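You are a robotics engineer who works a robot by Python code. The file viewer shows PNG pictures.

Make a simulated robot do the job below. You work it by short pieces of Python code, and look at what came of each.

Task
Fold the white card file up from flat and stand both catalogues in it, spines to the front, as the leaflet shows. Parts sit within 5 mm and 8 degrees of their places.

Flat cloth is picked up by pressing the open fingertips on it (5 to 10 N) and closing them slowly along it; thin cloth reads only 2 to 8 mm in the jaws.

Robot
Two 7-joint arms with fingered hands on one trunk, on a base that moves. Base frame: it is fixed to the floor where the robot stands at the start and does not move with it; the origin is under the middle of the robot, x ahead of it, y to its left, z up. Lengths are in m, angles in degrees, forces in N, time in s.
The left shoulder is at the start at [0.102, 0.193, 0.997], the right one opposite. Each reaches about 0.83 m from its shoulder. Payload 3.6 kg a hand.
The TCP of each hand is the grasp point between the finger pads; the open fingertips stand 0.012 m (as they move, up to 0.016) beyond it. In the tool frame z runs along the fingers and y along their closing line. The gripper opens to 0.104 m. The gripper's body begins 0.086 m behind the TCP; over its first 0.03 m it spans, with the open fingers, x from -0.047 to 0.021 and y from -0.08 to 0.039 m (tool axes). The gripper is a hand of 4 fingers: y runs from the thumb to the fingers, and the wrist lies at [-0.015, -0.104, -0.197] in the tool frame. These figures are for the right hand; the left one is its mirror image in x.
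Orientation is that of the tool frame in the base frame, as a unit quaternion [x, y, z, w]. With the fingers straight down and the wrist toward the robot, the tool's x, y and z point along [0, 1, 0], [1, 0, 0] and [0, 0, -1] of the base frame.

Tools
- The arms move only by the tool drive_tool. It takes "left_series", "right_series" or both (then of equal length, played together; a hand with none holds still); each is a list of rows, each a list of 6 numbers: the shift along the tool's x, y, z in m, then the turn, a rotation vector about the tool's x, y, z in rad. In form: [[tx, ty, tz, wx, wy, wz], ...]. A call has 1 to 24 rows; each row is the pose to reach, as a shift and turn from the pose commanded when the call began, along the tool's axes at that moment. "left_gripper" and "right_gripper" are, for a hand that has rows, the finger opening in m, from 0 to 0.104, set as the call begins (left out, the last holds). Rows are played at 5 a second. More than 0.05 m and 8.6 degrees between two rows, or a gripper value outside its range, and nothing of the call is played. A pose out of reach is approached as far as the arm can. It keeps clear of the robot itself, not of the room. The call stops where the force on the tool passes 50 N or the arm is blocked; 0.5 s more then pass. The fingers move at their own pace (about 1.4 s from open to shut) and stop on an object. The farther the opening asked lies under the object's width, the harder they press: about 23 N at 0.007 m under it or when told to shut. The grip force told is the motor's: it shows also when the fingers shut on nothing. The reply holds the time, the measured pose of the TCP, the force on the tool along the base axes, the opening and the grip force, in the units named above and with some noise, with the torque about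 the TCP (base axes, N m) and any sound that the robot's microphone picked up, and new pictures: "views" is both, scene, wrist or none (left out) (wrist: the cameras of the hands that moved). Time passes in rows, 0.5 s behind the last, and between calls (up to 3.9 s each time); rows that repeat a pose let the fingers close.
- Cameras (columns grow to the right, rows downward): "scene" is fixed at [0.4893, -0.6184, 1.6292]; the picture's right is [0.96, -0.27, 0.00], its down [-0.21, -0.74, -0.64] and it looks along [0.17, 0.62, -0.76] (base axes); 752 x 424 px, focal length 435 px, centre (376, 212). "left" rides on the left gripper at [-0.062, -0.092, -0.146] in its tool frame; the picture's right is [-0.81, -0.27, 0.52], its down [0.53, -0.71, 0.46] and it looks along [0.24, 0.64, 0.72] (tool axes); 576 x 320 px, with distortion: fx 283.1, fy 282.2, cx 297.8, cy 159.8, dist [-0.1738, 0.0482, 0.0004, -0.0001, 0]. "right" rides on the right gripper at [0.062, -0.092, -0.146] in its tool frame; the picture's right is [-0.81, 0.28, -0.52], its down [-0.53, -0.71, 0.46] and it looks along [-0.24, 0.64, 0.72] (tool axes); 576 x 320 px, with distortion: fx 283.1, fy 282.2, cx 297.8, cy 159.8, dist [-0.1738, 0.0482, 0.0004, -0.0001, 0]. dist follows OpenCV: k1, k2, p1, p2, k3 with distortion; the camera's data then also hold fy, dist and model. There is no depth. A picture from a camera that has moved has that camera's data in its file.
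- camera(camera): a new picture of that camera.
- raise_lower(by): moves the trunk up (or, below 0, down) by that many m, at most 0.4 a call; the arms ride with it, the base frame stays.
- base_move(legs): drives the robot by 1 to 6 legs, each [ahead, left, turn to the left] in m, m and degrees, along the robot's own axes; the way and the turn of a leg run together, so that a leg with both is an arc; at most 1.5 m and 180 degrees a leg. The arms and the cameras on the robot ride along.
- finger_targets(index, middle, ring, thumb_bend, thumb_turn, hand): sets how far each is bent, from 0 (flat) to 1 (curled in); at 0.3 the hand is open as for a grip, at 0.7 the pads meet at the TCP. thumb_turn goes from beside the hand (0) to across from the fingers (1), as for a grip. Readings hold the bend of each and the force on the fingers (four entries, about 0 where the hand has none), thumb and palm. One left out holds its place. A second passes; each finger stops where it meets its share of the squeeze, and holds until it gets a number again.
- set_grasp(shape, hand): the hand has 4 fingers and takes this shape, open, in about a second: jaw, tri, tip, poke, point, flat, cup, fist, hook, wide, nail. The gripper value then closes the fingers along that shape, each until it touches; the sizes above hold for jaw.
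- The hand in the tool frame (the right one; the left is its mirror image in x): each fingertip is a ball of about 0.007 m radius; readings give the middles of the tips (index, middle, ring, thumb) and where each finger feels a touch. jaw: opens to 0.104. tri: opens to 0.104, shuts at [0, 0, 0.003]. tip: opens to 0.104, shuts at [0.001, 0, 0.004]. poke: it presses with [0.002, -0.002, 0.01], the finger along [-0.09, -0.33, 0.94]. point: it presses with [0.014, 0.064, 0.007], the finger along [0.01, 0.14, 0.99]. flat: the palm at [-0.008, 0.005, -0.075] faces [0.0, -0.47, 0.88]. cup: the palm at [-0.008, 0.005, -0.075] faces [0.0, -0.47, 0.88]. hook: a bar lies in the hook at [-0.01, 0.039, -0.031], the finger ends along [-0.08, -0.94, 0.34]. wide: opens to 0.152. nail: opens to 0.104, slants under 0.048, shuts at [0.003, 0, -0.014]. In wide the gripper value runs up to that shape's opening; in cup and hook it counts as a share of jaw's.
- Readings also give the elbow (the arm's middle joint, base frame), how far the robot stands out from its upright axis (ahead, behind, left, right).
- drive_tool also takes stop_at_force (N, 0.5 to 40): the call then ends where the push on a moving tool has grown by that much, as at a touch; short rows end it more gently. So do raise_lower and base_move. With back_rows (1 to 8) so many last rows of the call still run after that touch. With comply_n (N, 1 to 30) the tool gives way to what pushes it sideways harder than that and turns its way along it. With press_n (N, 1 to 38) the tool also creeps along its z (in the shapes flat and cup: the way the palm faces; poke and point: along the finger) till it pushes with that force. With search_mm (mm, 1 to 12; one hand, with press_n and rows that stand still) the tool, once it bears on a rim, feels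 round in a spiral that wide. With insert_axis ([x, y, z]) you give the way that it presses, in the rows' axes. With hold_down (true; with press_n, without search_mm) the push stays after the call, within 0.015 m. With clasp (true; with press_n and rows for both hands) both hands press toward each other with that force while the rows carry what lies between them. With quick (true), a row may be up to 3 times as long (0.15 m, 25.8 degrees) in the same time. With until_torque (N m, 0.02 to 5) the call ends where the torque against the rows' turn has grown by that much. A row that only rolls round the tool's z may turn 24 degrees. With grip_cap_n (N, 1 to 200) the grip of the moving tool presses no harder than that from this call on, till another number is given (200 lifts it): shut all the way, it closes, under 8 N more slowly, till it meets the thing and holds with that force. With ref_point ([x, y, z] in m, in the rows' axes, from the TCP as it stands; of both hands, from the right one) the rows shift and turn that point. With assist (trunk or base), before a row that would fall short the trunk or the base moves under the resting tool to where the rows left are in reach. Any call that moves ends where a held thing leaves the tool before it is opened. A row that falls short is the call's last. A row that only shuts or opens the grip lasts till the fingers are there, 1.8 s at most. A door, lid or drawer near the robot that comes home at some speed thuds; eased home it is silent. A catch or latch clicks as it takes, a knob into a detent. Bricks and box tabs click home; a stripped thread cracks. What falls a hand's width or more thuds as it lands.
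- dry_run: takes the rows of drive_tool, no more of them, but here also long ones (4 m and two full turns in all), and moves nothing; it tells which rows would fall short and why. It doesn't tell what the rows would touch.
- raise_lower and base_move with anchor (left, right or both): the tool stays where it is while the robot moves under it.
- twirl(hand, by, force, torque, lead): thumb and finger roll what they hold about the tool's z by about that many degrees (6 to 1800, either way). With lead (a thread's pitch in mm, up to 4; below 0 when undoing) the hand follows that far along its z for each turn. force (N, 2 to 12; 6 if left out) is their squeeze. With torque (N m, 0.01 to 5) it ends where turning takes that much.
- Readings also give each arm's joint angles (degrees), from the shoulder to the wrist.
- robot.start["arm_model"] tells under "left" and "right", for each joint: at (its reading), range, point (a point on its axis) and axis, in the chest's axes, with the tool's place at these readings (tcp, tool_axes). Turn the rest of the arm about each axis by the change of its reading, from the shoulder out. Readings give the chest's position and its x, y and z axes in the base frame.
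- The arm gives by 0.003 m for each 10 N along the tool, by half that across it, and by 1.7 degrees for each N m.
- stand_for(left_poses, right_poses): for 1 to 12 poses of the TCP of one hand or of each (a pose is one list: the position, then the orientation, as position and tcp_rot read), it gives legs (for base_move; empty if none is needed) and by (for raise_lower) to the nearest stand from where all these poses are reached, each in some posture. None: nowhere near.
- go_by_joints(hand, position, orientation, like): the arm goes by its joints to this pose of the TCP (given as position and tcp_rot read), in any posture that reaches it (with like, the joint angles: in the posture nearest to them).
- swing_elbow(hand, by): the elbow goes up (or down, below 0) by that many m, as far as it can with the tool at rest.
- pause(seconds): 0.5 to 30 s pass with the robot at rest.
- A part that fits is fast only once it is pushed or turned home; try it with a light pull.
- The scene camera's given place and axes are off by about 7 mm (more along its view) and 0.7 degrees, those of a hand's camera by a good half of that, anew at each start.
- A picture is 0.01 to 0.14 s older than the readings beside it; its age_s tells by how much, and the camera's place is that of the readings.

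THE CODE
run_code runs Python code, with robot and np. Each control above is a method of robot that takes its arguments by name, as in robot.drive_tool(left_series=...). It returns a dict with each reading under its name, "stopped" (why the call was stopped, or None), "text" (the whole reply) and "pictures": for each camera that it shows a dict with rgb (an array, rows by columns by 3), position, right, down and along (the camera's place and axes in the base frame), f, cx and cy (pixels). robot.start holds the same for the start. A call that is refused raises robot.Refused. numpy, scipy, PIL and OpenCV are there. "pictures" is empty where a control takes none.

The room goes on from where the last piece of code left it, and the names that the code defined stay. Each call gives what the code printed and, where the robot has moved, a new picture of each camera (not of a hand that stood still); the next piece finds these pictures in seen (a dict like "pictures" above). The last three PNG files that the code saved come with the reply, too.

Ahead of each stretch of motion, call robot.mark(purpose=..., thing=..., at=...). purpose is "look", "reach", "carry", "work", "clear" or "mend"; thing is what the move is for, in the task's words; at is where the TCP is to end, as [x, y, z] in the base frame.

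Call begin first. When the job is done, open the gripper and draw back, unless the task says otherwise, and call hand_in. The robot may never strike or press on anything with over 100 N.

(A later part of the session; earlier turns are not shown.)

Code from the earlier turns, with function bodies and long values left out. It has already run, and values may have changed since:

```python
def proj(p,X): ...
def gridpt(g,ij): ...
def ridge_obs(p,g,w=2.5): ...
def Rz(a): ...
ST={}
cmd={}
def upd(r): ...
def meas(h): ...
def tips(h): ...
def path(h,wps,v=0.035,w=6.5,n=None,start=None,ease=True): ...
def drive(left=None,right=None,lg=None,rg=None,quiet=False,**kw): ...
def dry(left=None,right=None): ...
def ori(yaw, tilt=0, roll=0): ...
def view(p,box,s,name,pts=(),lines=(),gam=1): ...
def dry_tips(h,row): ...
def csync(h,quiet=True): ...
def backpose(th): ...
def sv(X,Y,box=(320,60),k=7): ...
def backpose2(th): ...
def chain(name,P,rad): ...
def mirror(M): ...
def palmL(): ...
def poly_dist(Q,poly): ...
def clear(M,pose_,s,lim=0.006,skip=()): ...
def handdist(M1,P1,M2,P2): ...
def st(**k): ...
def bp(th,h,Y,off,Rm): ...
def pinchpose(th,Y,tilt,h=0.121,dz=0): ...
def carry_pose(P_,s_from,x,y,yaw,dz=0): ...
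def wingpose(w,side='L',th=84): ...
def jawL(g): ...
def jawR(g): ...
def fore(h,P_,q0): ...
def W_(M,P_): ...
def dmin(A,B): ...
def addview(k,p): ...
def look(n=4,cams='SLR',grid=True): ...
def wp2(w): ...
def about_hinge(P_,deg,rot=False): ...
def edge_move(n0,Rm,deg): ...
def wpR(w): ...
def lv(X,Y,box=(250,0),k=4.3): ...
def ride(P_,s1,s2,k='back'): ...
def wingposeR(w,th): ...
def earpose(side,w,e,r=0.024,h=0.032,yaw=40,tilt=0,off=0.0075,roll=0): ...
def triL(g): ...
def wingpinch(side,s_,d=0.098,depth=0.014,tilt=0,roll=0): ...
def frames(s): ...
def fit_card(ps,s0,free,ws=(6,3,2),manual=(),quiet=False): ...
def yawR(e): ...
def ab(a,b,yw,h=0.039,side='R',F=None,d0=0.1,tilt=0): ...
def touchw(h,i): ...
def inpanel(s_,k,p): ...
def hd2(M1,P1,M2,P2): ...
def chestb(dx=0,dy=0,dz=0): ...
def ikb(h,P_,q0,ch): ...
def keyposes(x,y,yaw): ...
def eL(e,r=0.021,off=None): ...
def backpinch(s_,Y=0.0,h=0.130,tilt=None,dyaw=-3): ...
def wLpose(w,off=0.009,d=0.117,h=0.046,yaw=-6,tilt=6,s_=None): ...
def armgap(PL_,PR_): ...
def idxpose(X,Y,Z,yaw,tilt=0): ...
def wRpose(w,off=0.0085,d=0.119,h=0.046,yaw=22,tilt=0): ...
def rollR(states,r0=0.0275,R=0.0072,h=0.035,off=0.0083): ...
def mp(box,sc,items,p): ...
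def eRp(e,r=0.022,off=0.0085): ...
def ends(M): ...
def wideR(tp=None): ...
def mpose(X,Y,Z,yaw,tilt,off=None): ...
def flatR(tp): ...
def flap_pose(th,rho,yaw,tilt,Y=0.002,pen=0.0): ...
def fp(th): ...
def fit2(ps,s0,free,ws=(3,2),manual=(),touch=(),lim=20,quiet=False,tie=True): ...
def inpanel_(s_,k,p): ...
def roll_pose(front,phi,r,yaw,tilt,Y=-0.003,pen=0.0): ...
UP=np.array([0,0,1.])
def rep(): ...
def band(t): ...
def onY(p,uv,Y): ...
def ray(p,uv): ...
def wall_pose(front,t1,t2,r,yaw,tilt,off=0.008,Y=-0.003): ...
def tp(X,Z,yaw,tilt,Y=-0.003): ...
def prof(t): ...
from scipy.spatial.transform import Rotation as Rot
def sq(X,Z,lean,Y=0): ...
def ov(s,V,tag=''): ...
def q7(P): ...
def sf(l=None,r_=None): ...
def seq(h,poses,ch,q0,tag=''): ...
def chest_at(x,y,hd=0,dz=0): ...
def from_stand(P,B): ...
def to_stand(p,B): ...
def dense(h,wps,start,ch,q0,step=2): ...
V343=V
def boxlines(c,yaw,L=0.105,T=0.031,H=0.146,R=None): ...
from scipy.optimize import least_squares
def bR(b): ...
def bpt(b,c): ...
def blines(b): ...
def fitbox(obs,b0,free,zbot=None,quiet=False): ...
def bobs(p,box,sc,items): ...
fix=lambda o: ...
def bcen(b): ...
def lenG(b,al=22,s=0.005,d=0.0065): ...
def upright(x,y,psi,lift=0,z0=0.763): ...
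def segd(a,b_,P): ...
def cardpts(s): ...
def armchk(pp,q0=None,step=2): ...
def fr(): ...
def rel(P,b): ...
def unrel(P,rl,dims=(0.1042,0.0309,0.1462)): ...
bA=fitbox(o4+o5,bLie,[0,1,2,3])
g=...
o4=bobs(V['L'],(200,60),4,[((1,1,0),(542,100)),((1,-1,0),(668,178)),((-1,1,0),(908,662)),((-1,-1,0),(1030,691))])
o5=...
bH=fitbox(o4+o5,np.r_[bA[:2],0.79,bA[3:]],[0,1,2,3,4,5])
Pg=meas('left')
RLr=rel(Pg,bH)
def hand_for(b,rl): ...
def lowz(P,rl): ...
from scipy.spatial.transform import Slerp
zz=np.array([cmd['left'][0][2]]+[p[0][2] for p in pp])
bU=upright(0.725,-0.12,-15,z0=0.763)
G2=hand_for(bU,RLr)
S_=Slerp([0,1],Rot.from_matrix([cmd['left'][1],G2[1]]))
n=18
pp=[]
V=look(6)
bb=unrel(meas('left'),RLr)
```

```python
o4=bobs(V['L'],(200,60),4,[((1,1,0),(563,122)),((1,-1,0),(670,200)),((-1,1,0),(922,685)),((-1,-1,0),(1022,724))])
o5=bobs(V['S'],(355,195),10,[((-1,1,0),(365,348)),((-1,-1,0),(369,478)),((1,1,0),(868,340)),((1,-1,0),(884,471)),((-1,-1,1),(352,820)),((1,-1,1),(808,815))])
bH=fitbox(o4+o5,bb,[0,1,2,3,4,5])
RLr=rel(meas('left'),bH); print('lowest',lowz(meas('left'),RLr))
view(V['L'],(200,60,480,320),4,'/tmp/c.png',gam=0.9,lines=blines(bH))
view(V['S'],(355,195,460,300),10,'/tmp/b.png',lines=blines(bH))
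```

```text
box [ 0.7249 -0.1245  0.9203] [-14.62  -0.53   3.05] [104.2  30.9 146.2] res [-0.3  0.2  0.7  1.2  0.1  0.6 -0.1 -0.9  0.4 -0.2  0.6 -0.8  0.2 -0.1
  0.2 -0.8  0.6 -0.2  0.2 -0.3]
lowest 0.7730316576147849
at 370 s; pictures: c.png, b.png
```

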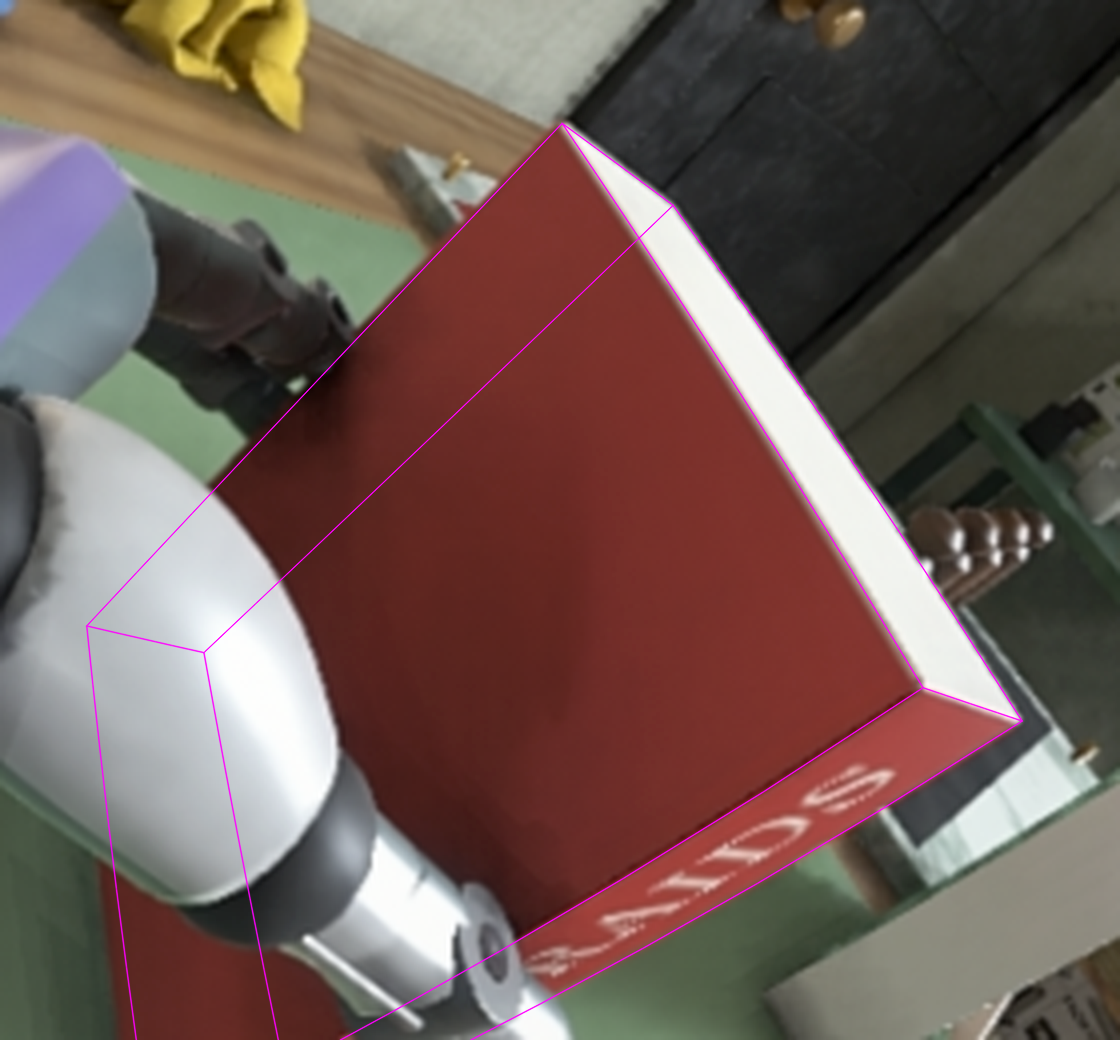

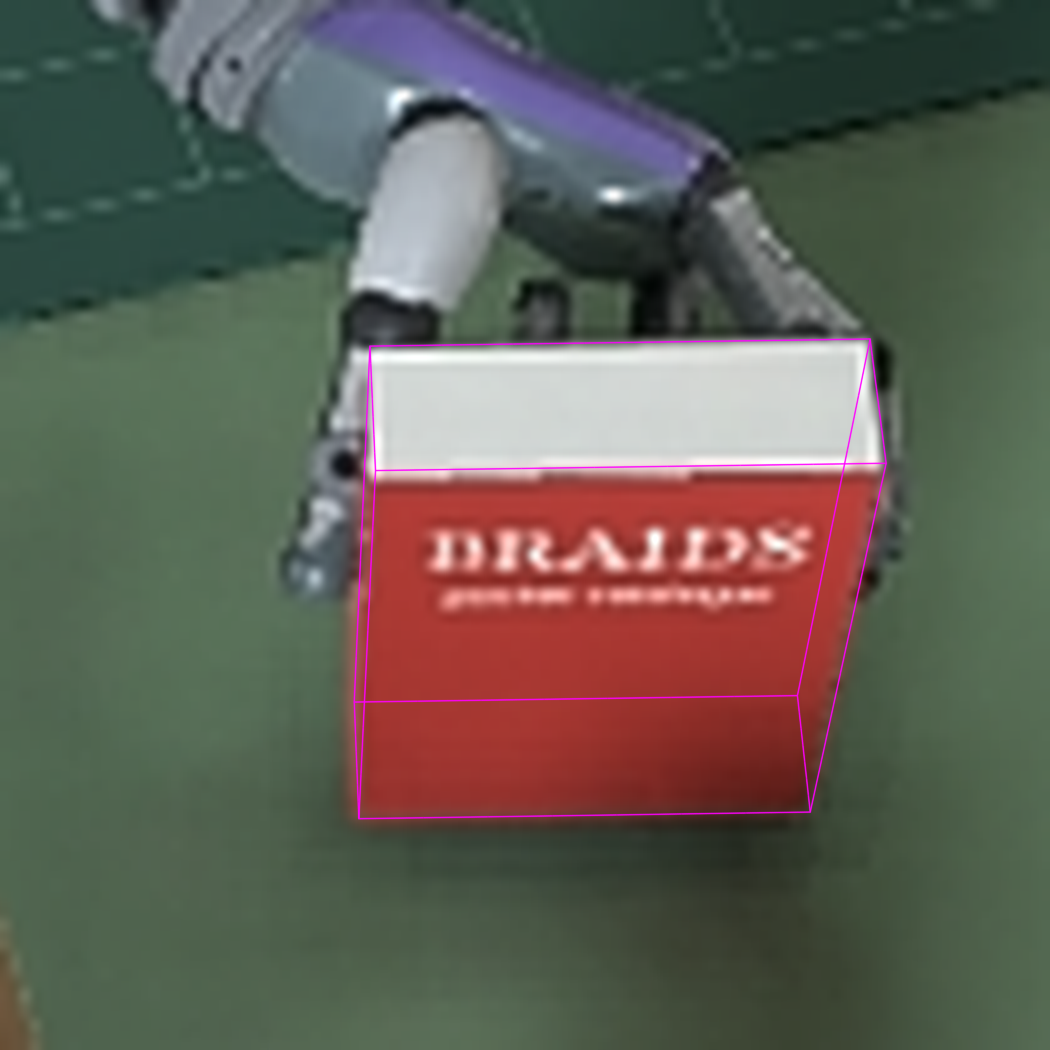

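```python
bU=upright(0.725,-0.120,-14.6,z0=0.762); G2=hand_for(bU,RLr)
pp=path('left',[(G2[0]+[0,0,0.005],G2[1])],n=3)+[(G2[0]+[0,0,dz],G2[1]) for dz in (0.003,0.0015,0,-0.0015,-0.003,-0.0045,-0.006)]
r=drive(left=pp,stop_at_force=3.5); fr()
V=look(6); bb=unrel(meas('left'),RLr); print(bb.round(4))
view(V['L'],(200,60,480,320),4,'/tmp/c.png',gam=0.9,lines=blines(bb))
view(V['S'],(355,195,460,300),10,'/tmp/b.png',lines=blines(bb))
```

```text
t 372.7 stopped stopped in row 10 (left hand): the force on the tool changed by as much as was asked; the commanded pose now lies on the row's line, as far along as the tool got []
left [0.7261, -0.1139, 0.8371] F [0.4, -0.1, -2.0] gap 0.1006 grip 22.9 ff [16.2, 11.1, 0.1, 0.1, 26.3, 0.0] q [49.5, 38.6, -28.2, 96.9, 97.1, -29.1, 23.3] elb [0.4331, 0.2715, 0.8742]
  err mm [-0.  -0.3  3.3] deg 0.2
["left joints allow a turn about the tool's z of: [100.0, 0.0]", 'stops so far: 1, the hardest at 50 N', "stopped in row 10 (left hand): the force on the tool changed by as much as was asked; the commanded pose now lies on the row's line, as far along as the tool got"]
bend [0.32, 0.32, 1.0, 0.3, 0.98] tips [[-0.0087, 0.0581, 0.0028], [0.0084, 0.0562, 0.0039], [0.0251, -0.0037, -0.0661], [0.0018, -0.0611, 0.0]] 
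 ff [16.2, 11.1, 0.1, 0.1, 26.3, 0.0] touch [[-0.0096, 0.0518, -0.0082], [0.0094, 0.0517, 0.0033], None, [0.0009, -0.0532, -0.0091]] 
 F [0.4, -0.1, -2.0] [-0.09, -0.05, -3.62] T [0.03, -0.06, -0.01] grip 22.9 gap 0.1006 pos [0.7261, -0.1139, 0.8371]
[  0.7248  -0.1203   0.9055 -14.7223  -0.1366   0.0619   0.1042   0.0309
   0.1462]
at 373 s; pictures: scene, left, c.png, b.png
```

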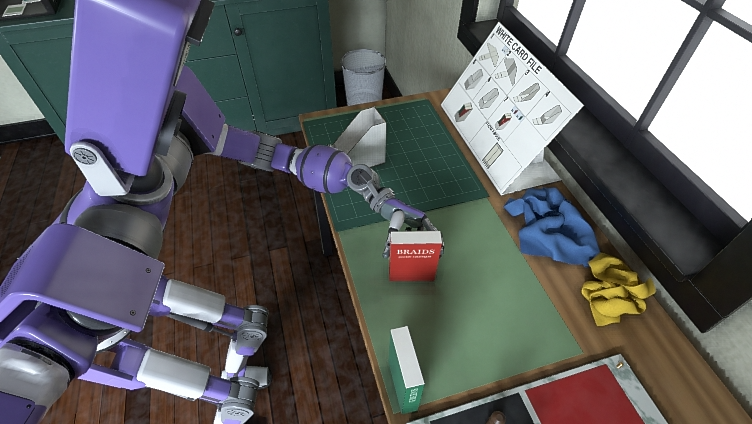

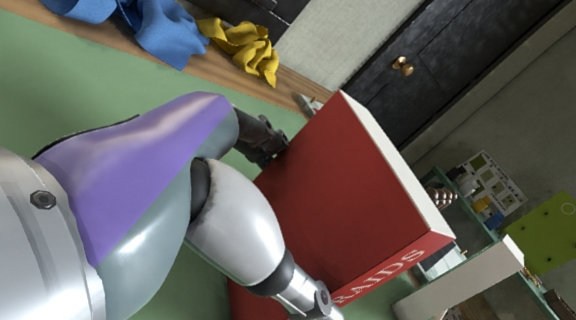

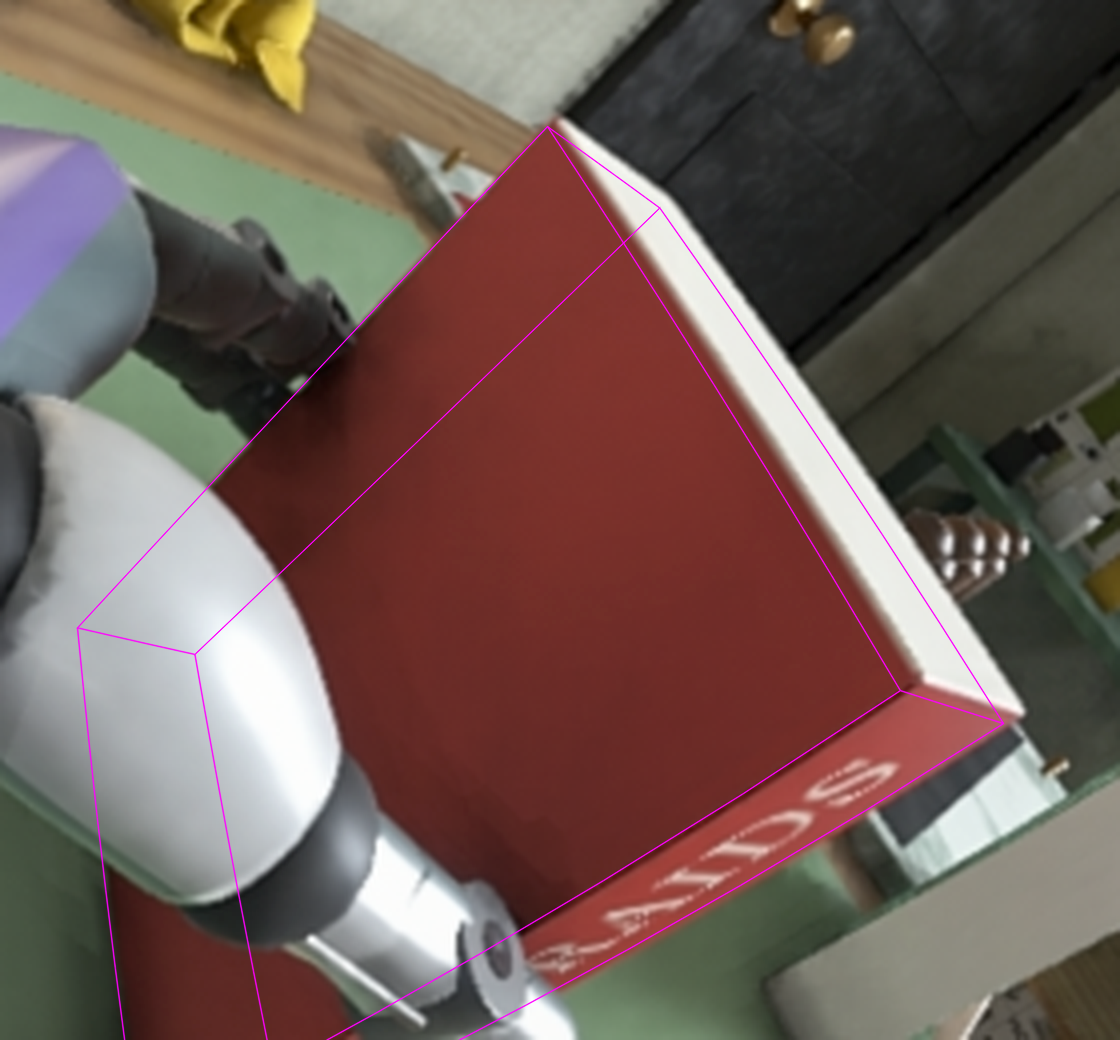

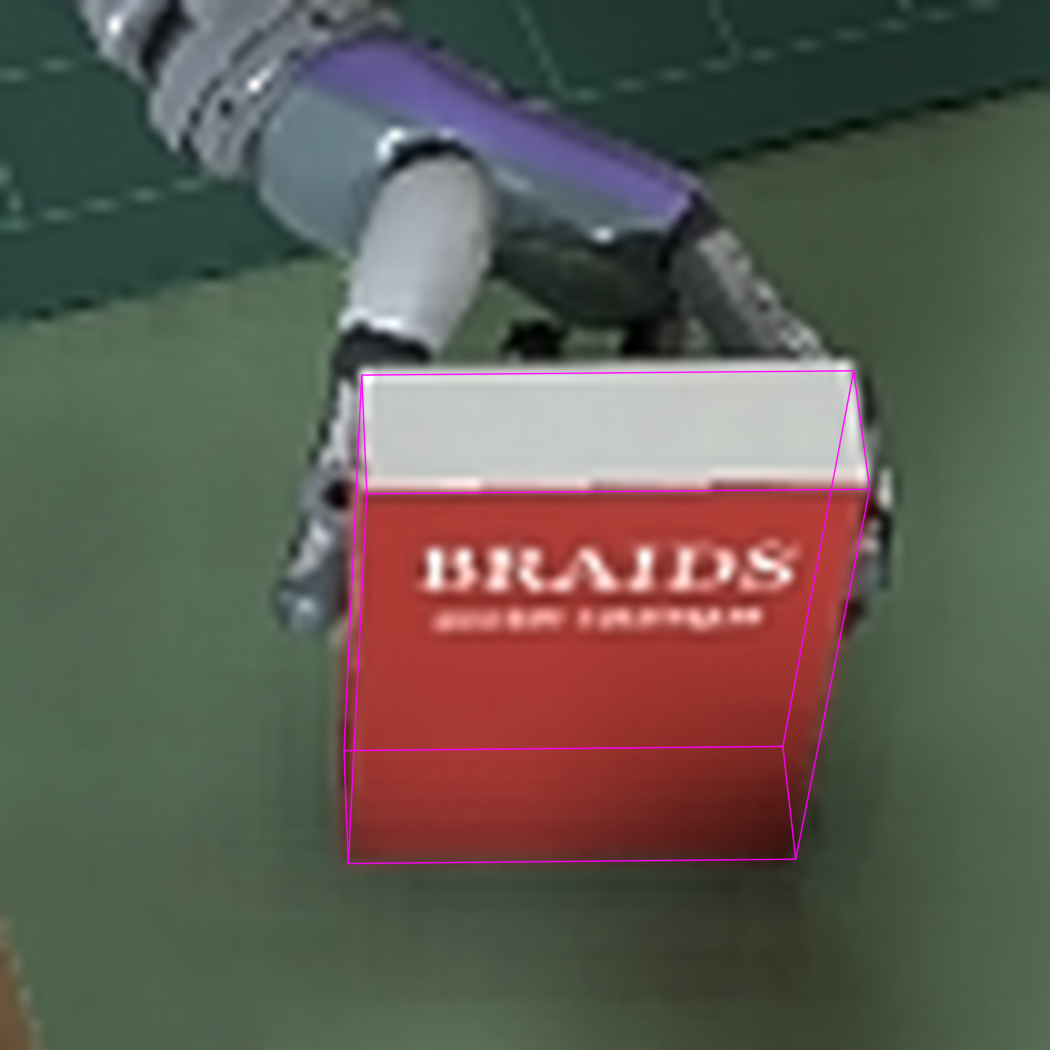

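```python
r=drive(left=[cmd['left']]*2,grip_cap_n=3); fr()
r=robot.finger_targets(index=0.19,middle=0.19,thumb_bend=0.10,hand='left'); upd(r); fr(); print([l for l in r['text'].split('\n') if 'heard' in l])
V=look(6)
view(V['L'],(200,60,480,320),4,'/tmp/c.png',gam=0.9,lines=blines(bU))
view(V['S'],(355,195,460,300),10,'/tmp/b.png',lines=blines(bU))
```

```text
t 373.5 stopped None []
left [0.7261, -0.1141, 0.8373] F [0.3, 0.6, -2.5] gap 0.1002 grip 4.3 ff [6.3, 2.9, 0.0, 0.0, 9.3, 0.0] q [49.5, 38.6, -28.2, 96.9, 97.1, -29.1, 23.2] elb [0.4331, 0.2715, 0.8742]
  err mm [-0.4 -0.3  0.2] deg 0.2
["left joints allow a turn about the tool's z of: [100.0, 0.0]", 'stops so far: 1, the hardest at 50 N']
bend [0.32, 0.32, 1.0, 0.3, 0.98] tips [[-0.0079, 0.0583, 0.0033], [0.0084, 0.0562, 0.0039], [0.0251, -0.0037, -0.0661], [0.0017, -0.0625, -0.0004]] 
 ff [6.3, 2.9, 0.0, 0.0, 9.3, 0.0] touch [[-0.0082, 0.0506, -0.0076], [0.0088, 0.0513, 0.0038], None, [0.0005, -0.0537, -0.0085]] 
 F [0.3, 0.6, -2.5] [0.64, 0.0, -1.93] T [-0.03, -0.05, 0.05] grip 4.3 gap 0.1002 pos [0.7261, -0.1141, 0.8373]
bend [0.3, 0.26, 1.0, 0.13, 0.97] tips [[-0.0083, 0.0574, 0.0026], [0.0096, 0.067, 0.0022], [0.0252, -0.004, -0.065], [0.0023, -0.0739, -0.0049]] 
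 ff [1.7, 0.0, 0.1, 0.1, 0.0, 0.1] touch [[-0.0102, 0.048, -0.0049], None, None, None] 
 F [2.1, -0.4, 0.9] [1.0, 0.24, -0.01] T [-0.01, 0.01, -0.02] grip 0.9 gap 0.1179 pos [0.727, -0.113, 0.8381]
[]
at 375 s; pictures: scene, left, c.png, b.png
```

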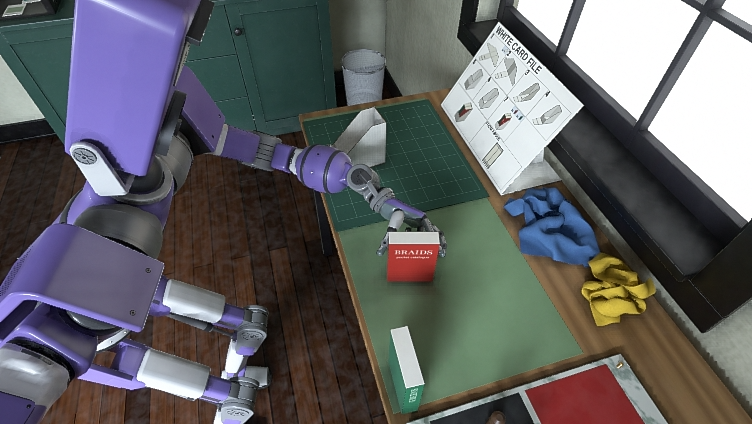

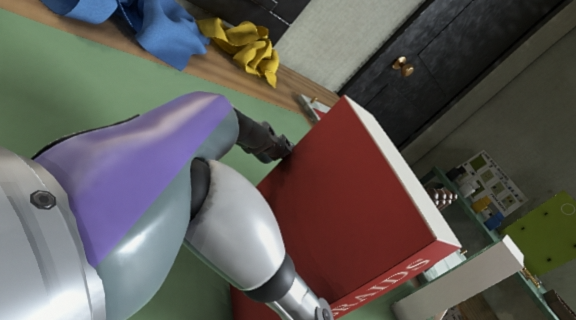

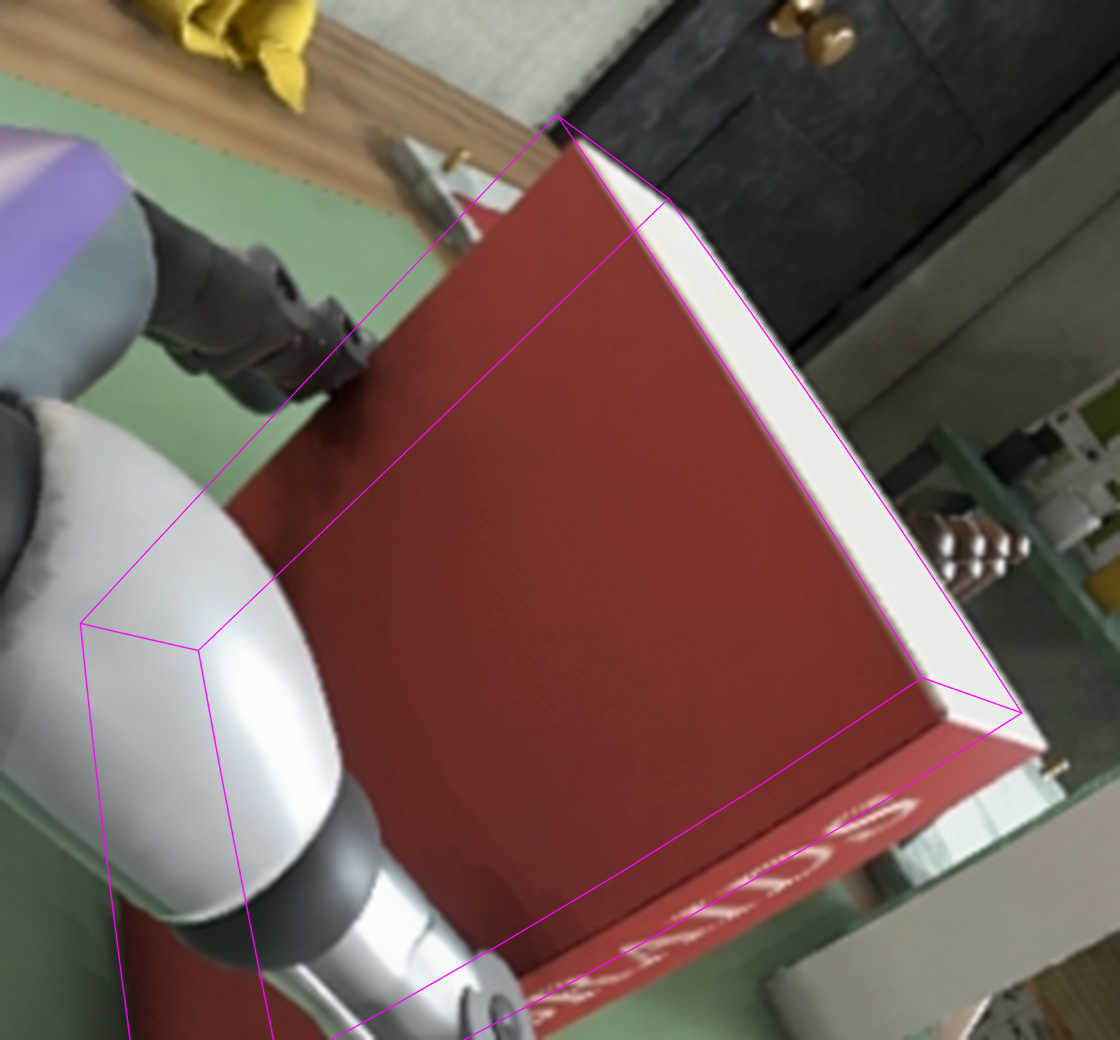

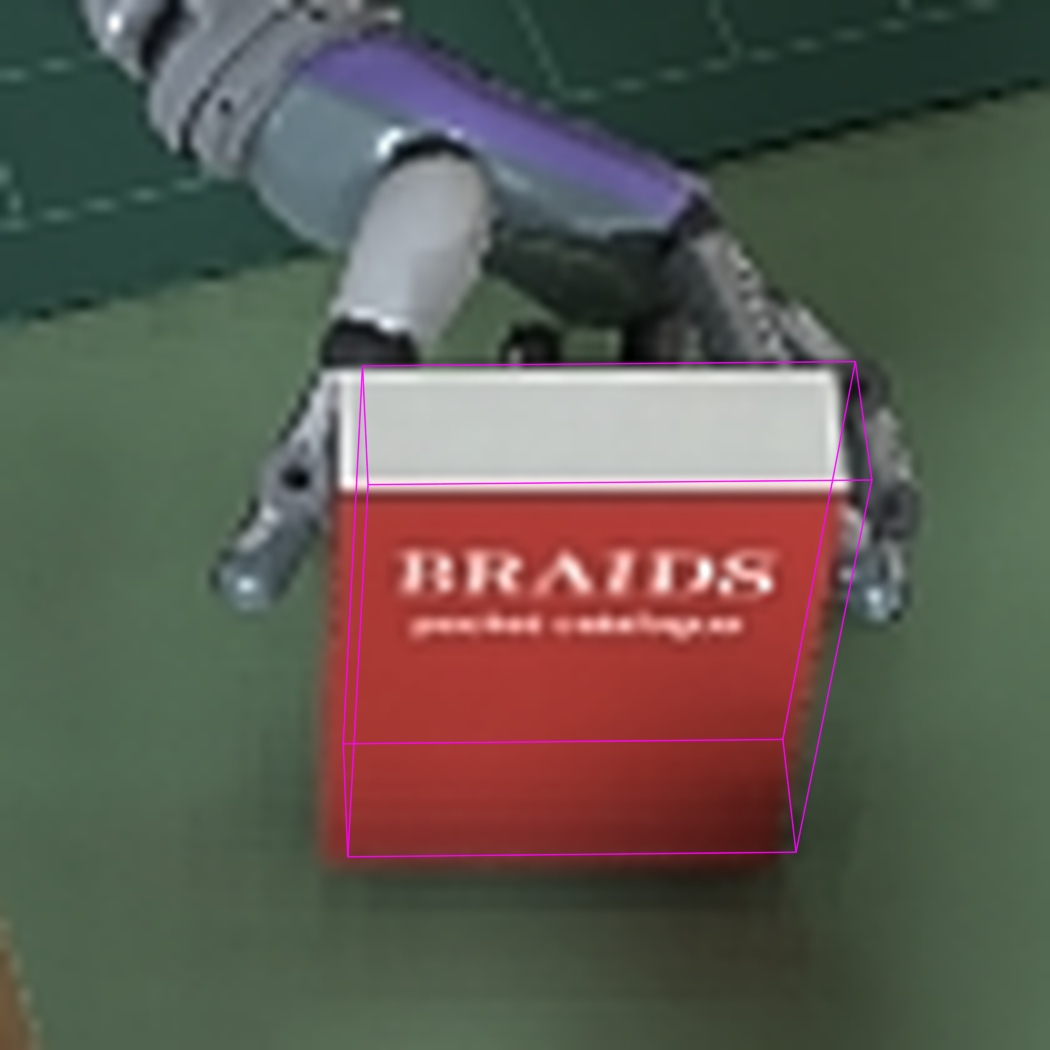

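```python
r=robot.pause(seconds=0.7); upd(r); fr()
V=look(6)
view(V['L'],(200,60,480,320),4,'/tmp/c.png',gam=0.9)
view(V['S'],(355,195,460,300),10,'/tmp/b.png')
```

```text
bend [0.3, 0.23, 1.0, 0.13, 0.97] tips [[-0.0094, 0.0582, 0.0029], [0.0089, 0.0715, 0.0013], [0.0252, -0.004, -0.065], [0.0023, -0.0739, -0.0049]] 
 ff [0.2, 0.1, 0.0, 0.0, 0.1, 0.1] touch [[-0.0102, 0.048, -0.0049], None, None, None] 
 F [-0.2, -0.1, 0.5] [1.43, 0.12, 0.25] T [-0.02, 0.0, 0.0] grip 0.3 gap 0.1179 pos [0.7266, -0.113, 0.8382]
at 375 s; pictures: scene, c.png, b.png
```

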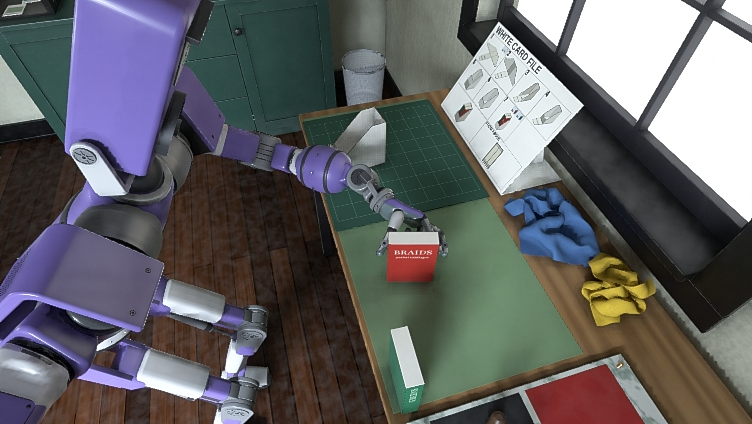

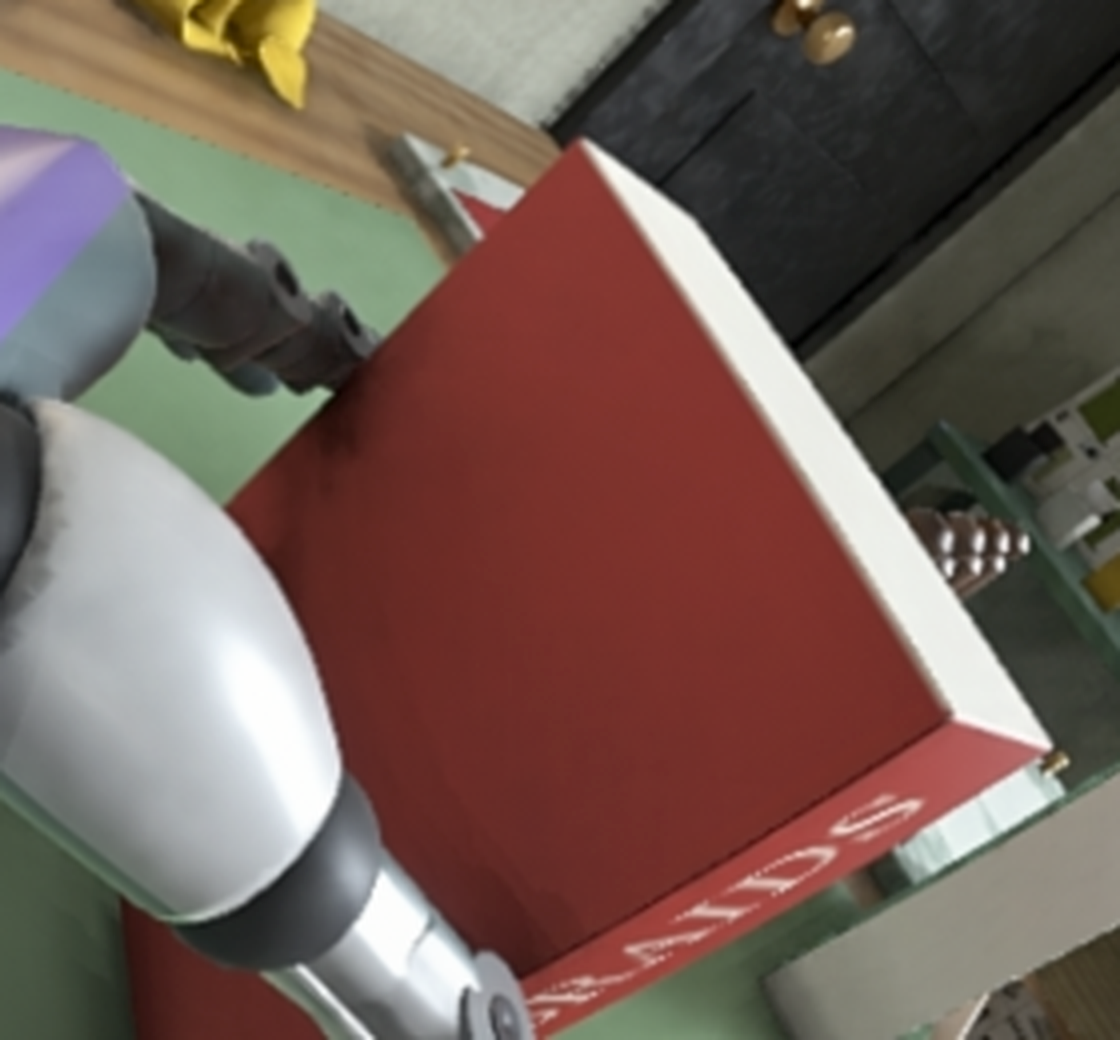

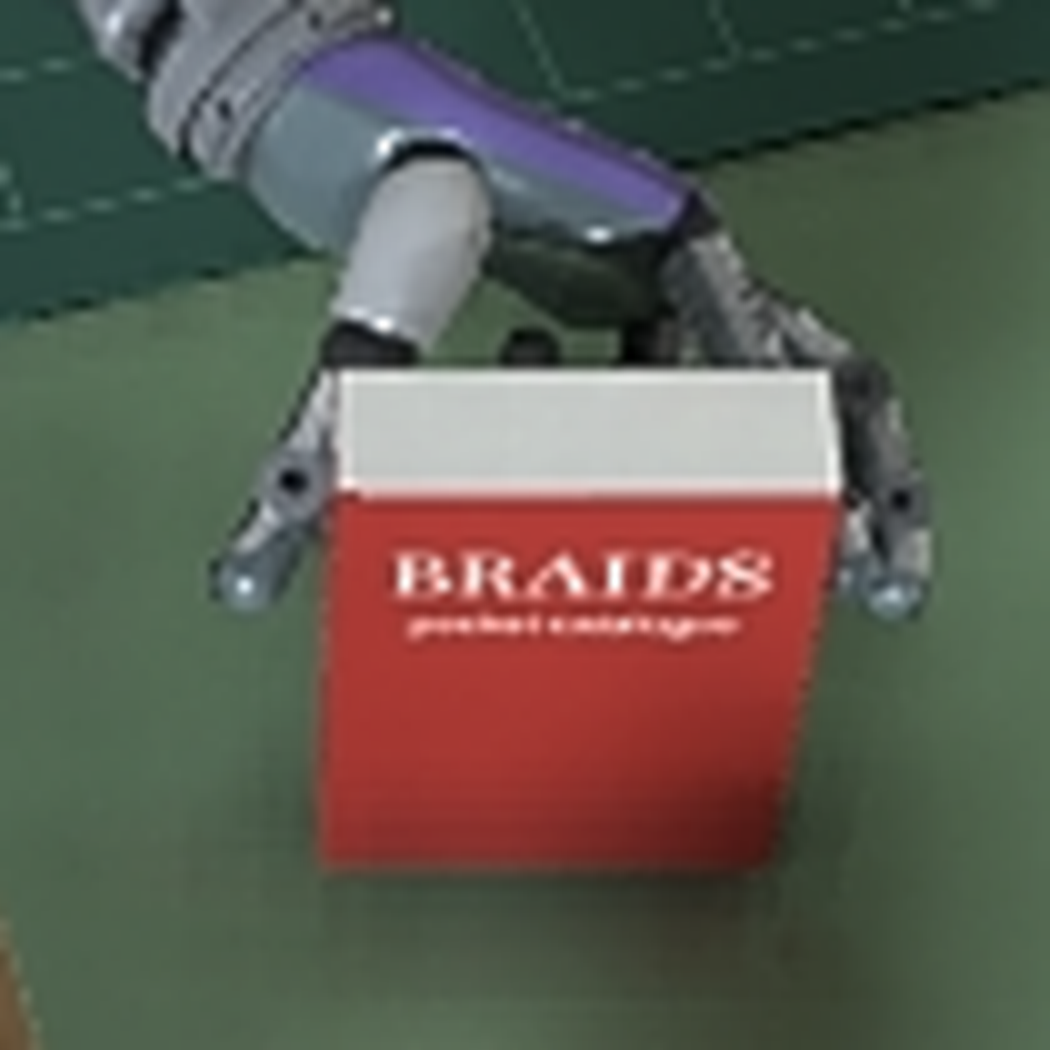

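```python
o4=bobs(V['L'],(200,60),4,[((1,1,0),(583,137)),((1,-1,0),(693,218)),((-1,1,0),(950,717)),((-1,-1,0),(1051,748))])
o5=bobs(V['S'],(355,195),10,[((-1,1,0),(338,370)),((-1,-1,0),(337,492)),((1,1,0),(830,371)),((1,-1,0),(841,495)),((-1,-1,1),(320,868)),((1,-1,1),(770,870))])
bRed=fitbox(o4+o5,bU,[0,1,2,3]); fitbox(o4+o5,bU,[0,1,2,3,4,5]); fitbox(o5,bU,[0,1,3])
def boxclear(M,P,b):
    R=bR(b); c=bcen(b); h=np.array([b[6],b[7],b[8]])/2; best=(9,None)
    for n_,pt,rad in M:
        q=np.abs(R.T@(P[0]+P[1]@pt-c))-h; d=np.linalg.norm(np.maximum(q,0))+min(q.max(),0)-rad
        if d<best[0]: best=(d,n_)
    return best[1],round(float(best[0])*1000)
def topG(b,off=-0.010,d=0.0095):
    R=Rz(b[3]); return (b[:3]+R@np.array([off,0,-d]),ori(b[3]-90))
p0,R0=cmd['left']; ty,tz=R0[:,1],R0[:,2]
pa=[(p0+ty*0.002-tz*0.003,R0),(p0+ty*0.003-tz*0.012,R0),(p0+ty*0.003-tz*0.026+UP*0.003,R0),(p0+ty*0.002-tz*0.036+UP*0.010,R0)]
GT=topG(bRed); HV=(GT[0]+[0,0,0.045],GT[1])
S_=Slerp([0,1],Rot.from_matrix([R0,GT[1]]))
e2=bR(bRed)[:,1]
pb=path('left',[(GT[0]+e2*0.062+UP*0.005,S_(0.25).as_matrix()),(GT[0]+e2*0.035+UP*0.048,S_(0.62).as_matrix()),HV],start=pa[-1],w=7.5)
print(len(pb)); print([boxclear(triL(0.104),P,bRed) for P in pb]); armchk(pa+pb,step=3); dry(left=pa+pb)
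```

```text
box [ 0.7191 -0.121   0.9081] [-15.83   0.     0.  ] [104.2  30.9 146.2] res [-0.4 -0.  -0.   0.7  0.5 -0.3 -0.1  0.3 -0.   0.1  0.3 -0.2  0.2  0.4
  0.4 -0.1  0.3 -0.6  0.2 -0.5]
box [ 0.7191 -0.1208  0.9082] [-15.83  -0.09  -0.62] [104.2  30.9 146.2] res [-0.5 -0.1  0.2  0.3  0.1 -0.   0.1  0.2 -0.   0.1  0.3 -0.3  0.2  0.3
  0.4 -0.3  0.3 -0.1  0.3 -0. ]
box [ 0.7185 -0.1213  0.9082] [-15.68   0.     0.  ] [104.2  30.9 146.2] res [-0.3  0.3  0.  -0.  -0.   0.5  0.2 -0.   0.  -0.4  0.  -0.4]
18
[('idx2', 23), ('idx2', 23), ('idx2', 22), ('idx2', 20), ('idx2', 18), ('mid2', 18), ('mid2', 18), ('mid2', 24), ('mid2', 32), ('mid2', 38), ('mid2', 39), ('mid2', 38), ('mid2', 39), ('mid2', 40), ('mid2', 41), ('mid2', 43), ('mid2', 45), ('mid2', 47)]
0 [ 0.729 -0.111  0.838] [ 50.  38. -28.  96.  98. -30.  23.] 0.0 elb [0.43 0.27 0.88] wr [0.67 0.1  0.88] file-forearm 0.108 reach 0.445
3 [ 0.736 -0.08   0.857] [ 49.  42. -24.  97. 102. -33.  22.] 0.0 elb [0.43 0.29 0.89] wr [0.68 0.13 0.9 ] file-forearm 0.099 reach 0.441
6 [ 0.73  -0.064  0.885] [ 54.  44. -22.  95. 107. -46.   9.] 0.0 elb [0.45 0.29 0.91] wr [0.7  0.15 0.94] file-forearm 0.1 reach 0.448
9 [ 0.725 -0.06   0.912] [ 65.  44. -24.  92. 108. -60.  -3.] 0.0 elb [0.48 0.28 0.93] wr [0.73 0.15 0.99] file-forearm 0.113 reach 0.46
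12 [ 0.721 -0.074  0.94 ] [ 78.  41. -29.  88. 105. -73. -13.] 0.0 elb [0.53 0.26 0.96] wr [0.76 0.12 1.05] file-forearm 0.145 reach 0.473
15 [ 0.717 -0.09   0.947] [ 88.  36. -35.  84. 101. -82. -25.] 0.0 elb [0.56 0.22 0.98] wr [0.77 0.07 1.09] file-forearm 0.17 reach 0.484
18 [ 0.713 -0.105  0.946] [ 95.  32. -41.  84.  96. -89. -35.] 0.0 elb [0.57 0.2  1.  ] wr [0.77 0.02 1.12] file-forearm 0.184 reach 0.486
21 [ 0.709 -0.118  0.944] [ 99.  28. -46.  85.  91. -92. -43.] 0.0 elb [0.58 0.18 1.02] wr [ 0.75 -0.02  1.14] file-forearm 0.194 reach 0.483
every row is in reach
left fingertips at the last pose, as now bent (base frame): [[0.684, -0.171, 0.941], [0.699, -0.189, 0.943], [0.735, -0.121, 1.009], [0.732, -0.048, 0.949]]
at 375 s; pictures: scene
```

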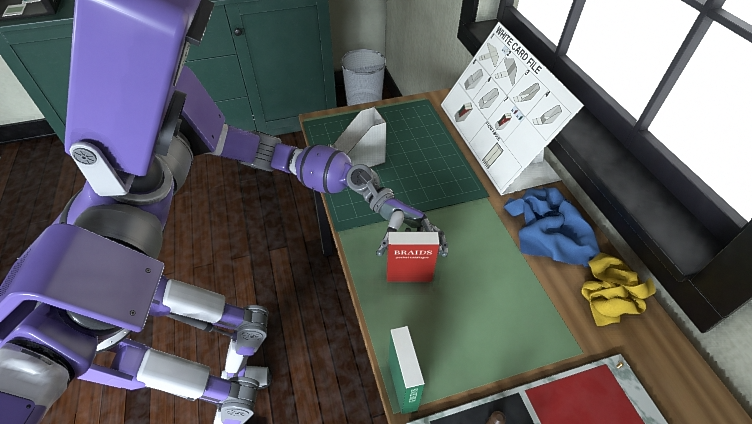

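```python
pa=[(p0+ty*0.002-tz*0.003,R0),(p0+ty*0.003-tz*0.012,R0),(p0+ty*0.003-tz*0.024+UP*0.005,R0),(p0+ty*0.002-tz*0.031+UP*0.016,R0)]
robot.mark(purpose='clear',thing='red catalogue',at=pa[-1][0].round(4).tolist())
r=drive(left=pa,grip_cap_n=200); fr()
pb=path('left',[(GT[0]+e2*0.056+UP*0.008,S_(0.25).as_matrix()),(GT[0]+e2*0.032+UP*0.048,S_(0.62).as_matrix()),HV],w=8)
cl=[boxclear(triL(0.104),P,bRed)[1] for P in pb]; print(len(pb),cl)
robot.mark(purpose='reach',thing='red catalogue',at=GT[0].round(4).tolist())
if min(cl)>10:
    r=drive(left=pb,lg=0.062); fr()
V=look(8)
view(V['L'],(200,100,480,320),4,'/tmp/c.png',gam=0.9,lines=blines(bRed))
view(V['S'],(355,195,460,300),10,'/tmp/b.png',lines=blines(bRed),pts=list(tips('left')))
```

```text
t 376.8 stopped None []
left [0.7334, -0.0857, 0.8609] F [0.6, 0.1, -0.5] gap 0.1332 grip 0.1 ff [0.0, 0.1, 0.0, 0.0, 0.0, 0.0] q [49.5, 42.3, -24.9, 98.3, 100.3, -32.1, 23.9] elb [0.4345, 0.2887, 0.8892]
  err mm [-1.4 -0.6 -0.6] deg 0.2
["left joints allow a turn about the tool's z of: [100.0, -160.0]", 'stops so far: 1, the hardest at 50 N']
bend [0.19, 0.19, 1.0, 0.13, 0.97] tips [[-0.0072, 0.0744, -0.0039], [0.0113, 0.0776, 0.0], [0.0252, -0.004, -0.065], [0.0023, -0.0739, -0.0049]] 
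 ff [0.0, 0.1, 0.0, 0.0, 0.0, 0.0] touch [[-0.0102, 0.048, -0.0049], None, None, None] 
 F [0.6, 0.1, -0.5] [1.43, 0.12, 0.25] T [0.06, -0.02, 0.04] grip 0.1 gap 0.1332 pos [0.7334, -0.0857, 0.8609]
17 [18, 17, 16, 14, 16, 14, 19, 29, 36, 39, 39, 39, 40, 41, 43, 45, 47]
t 380.6 stopped None []
left [0.71, -0.1191, 0.9432] F [0.6, 0.9, 0.8] gap 0.0612 grip 0.1 ff [0.0, 0.1, 0.0, 0.1, 0.0, 0.0] q [98.2, 28.0, -44.9, 85.1, 90.3, -92.8, -42.6] elb [0.5842, 0.1758, 1.0156]
  err mm [ 0.5 -0.9 -0.4] deg 0.3
["left joints allow a turn about the tool's z of: [120.0, -230.0]", 'stops so far: 1, the hardest at 50 N']
bend [0.46, 0.46, 0.95, 0.48, 0.99] tips [[-0.0093, 0.0378, 0.0039], [0.0091, 0.0388, 0.0033], [0.0258, -0.0072, -0.0549], [0.0006, -0.0393, 0.0037]] 
 ff [0.0, 0.1, 0.0, 0.1, 0.0, 0.0] touch [[-0.0102, 0.048, -0.0049], None, None, None] 
 F [0.6, 0.9, 0.8] [1.43, 0.12, 0.25] T [0.0, 0.0, 0.02] grip 0.1 gap 0.0612 pos [0.71, -0.1191, 0.9432]
at 381 s; pictures: scene, left, c.png, b.png
```

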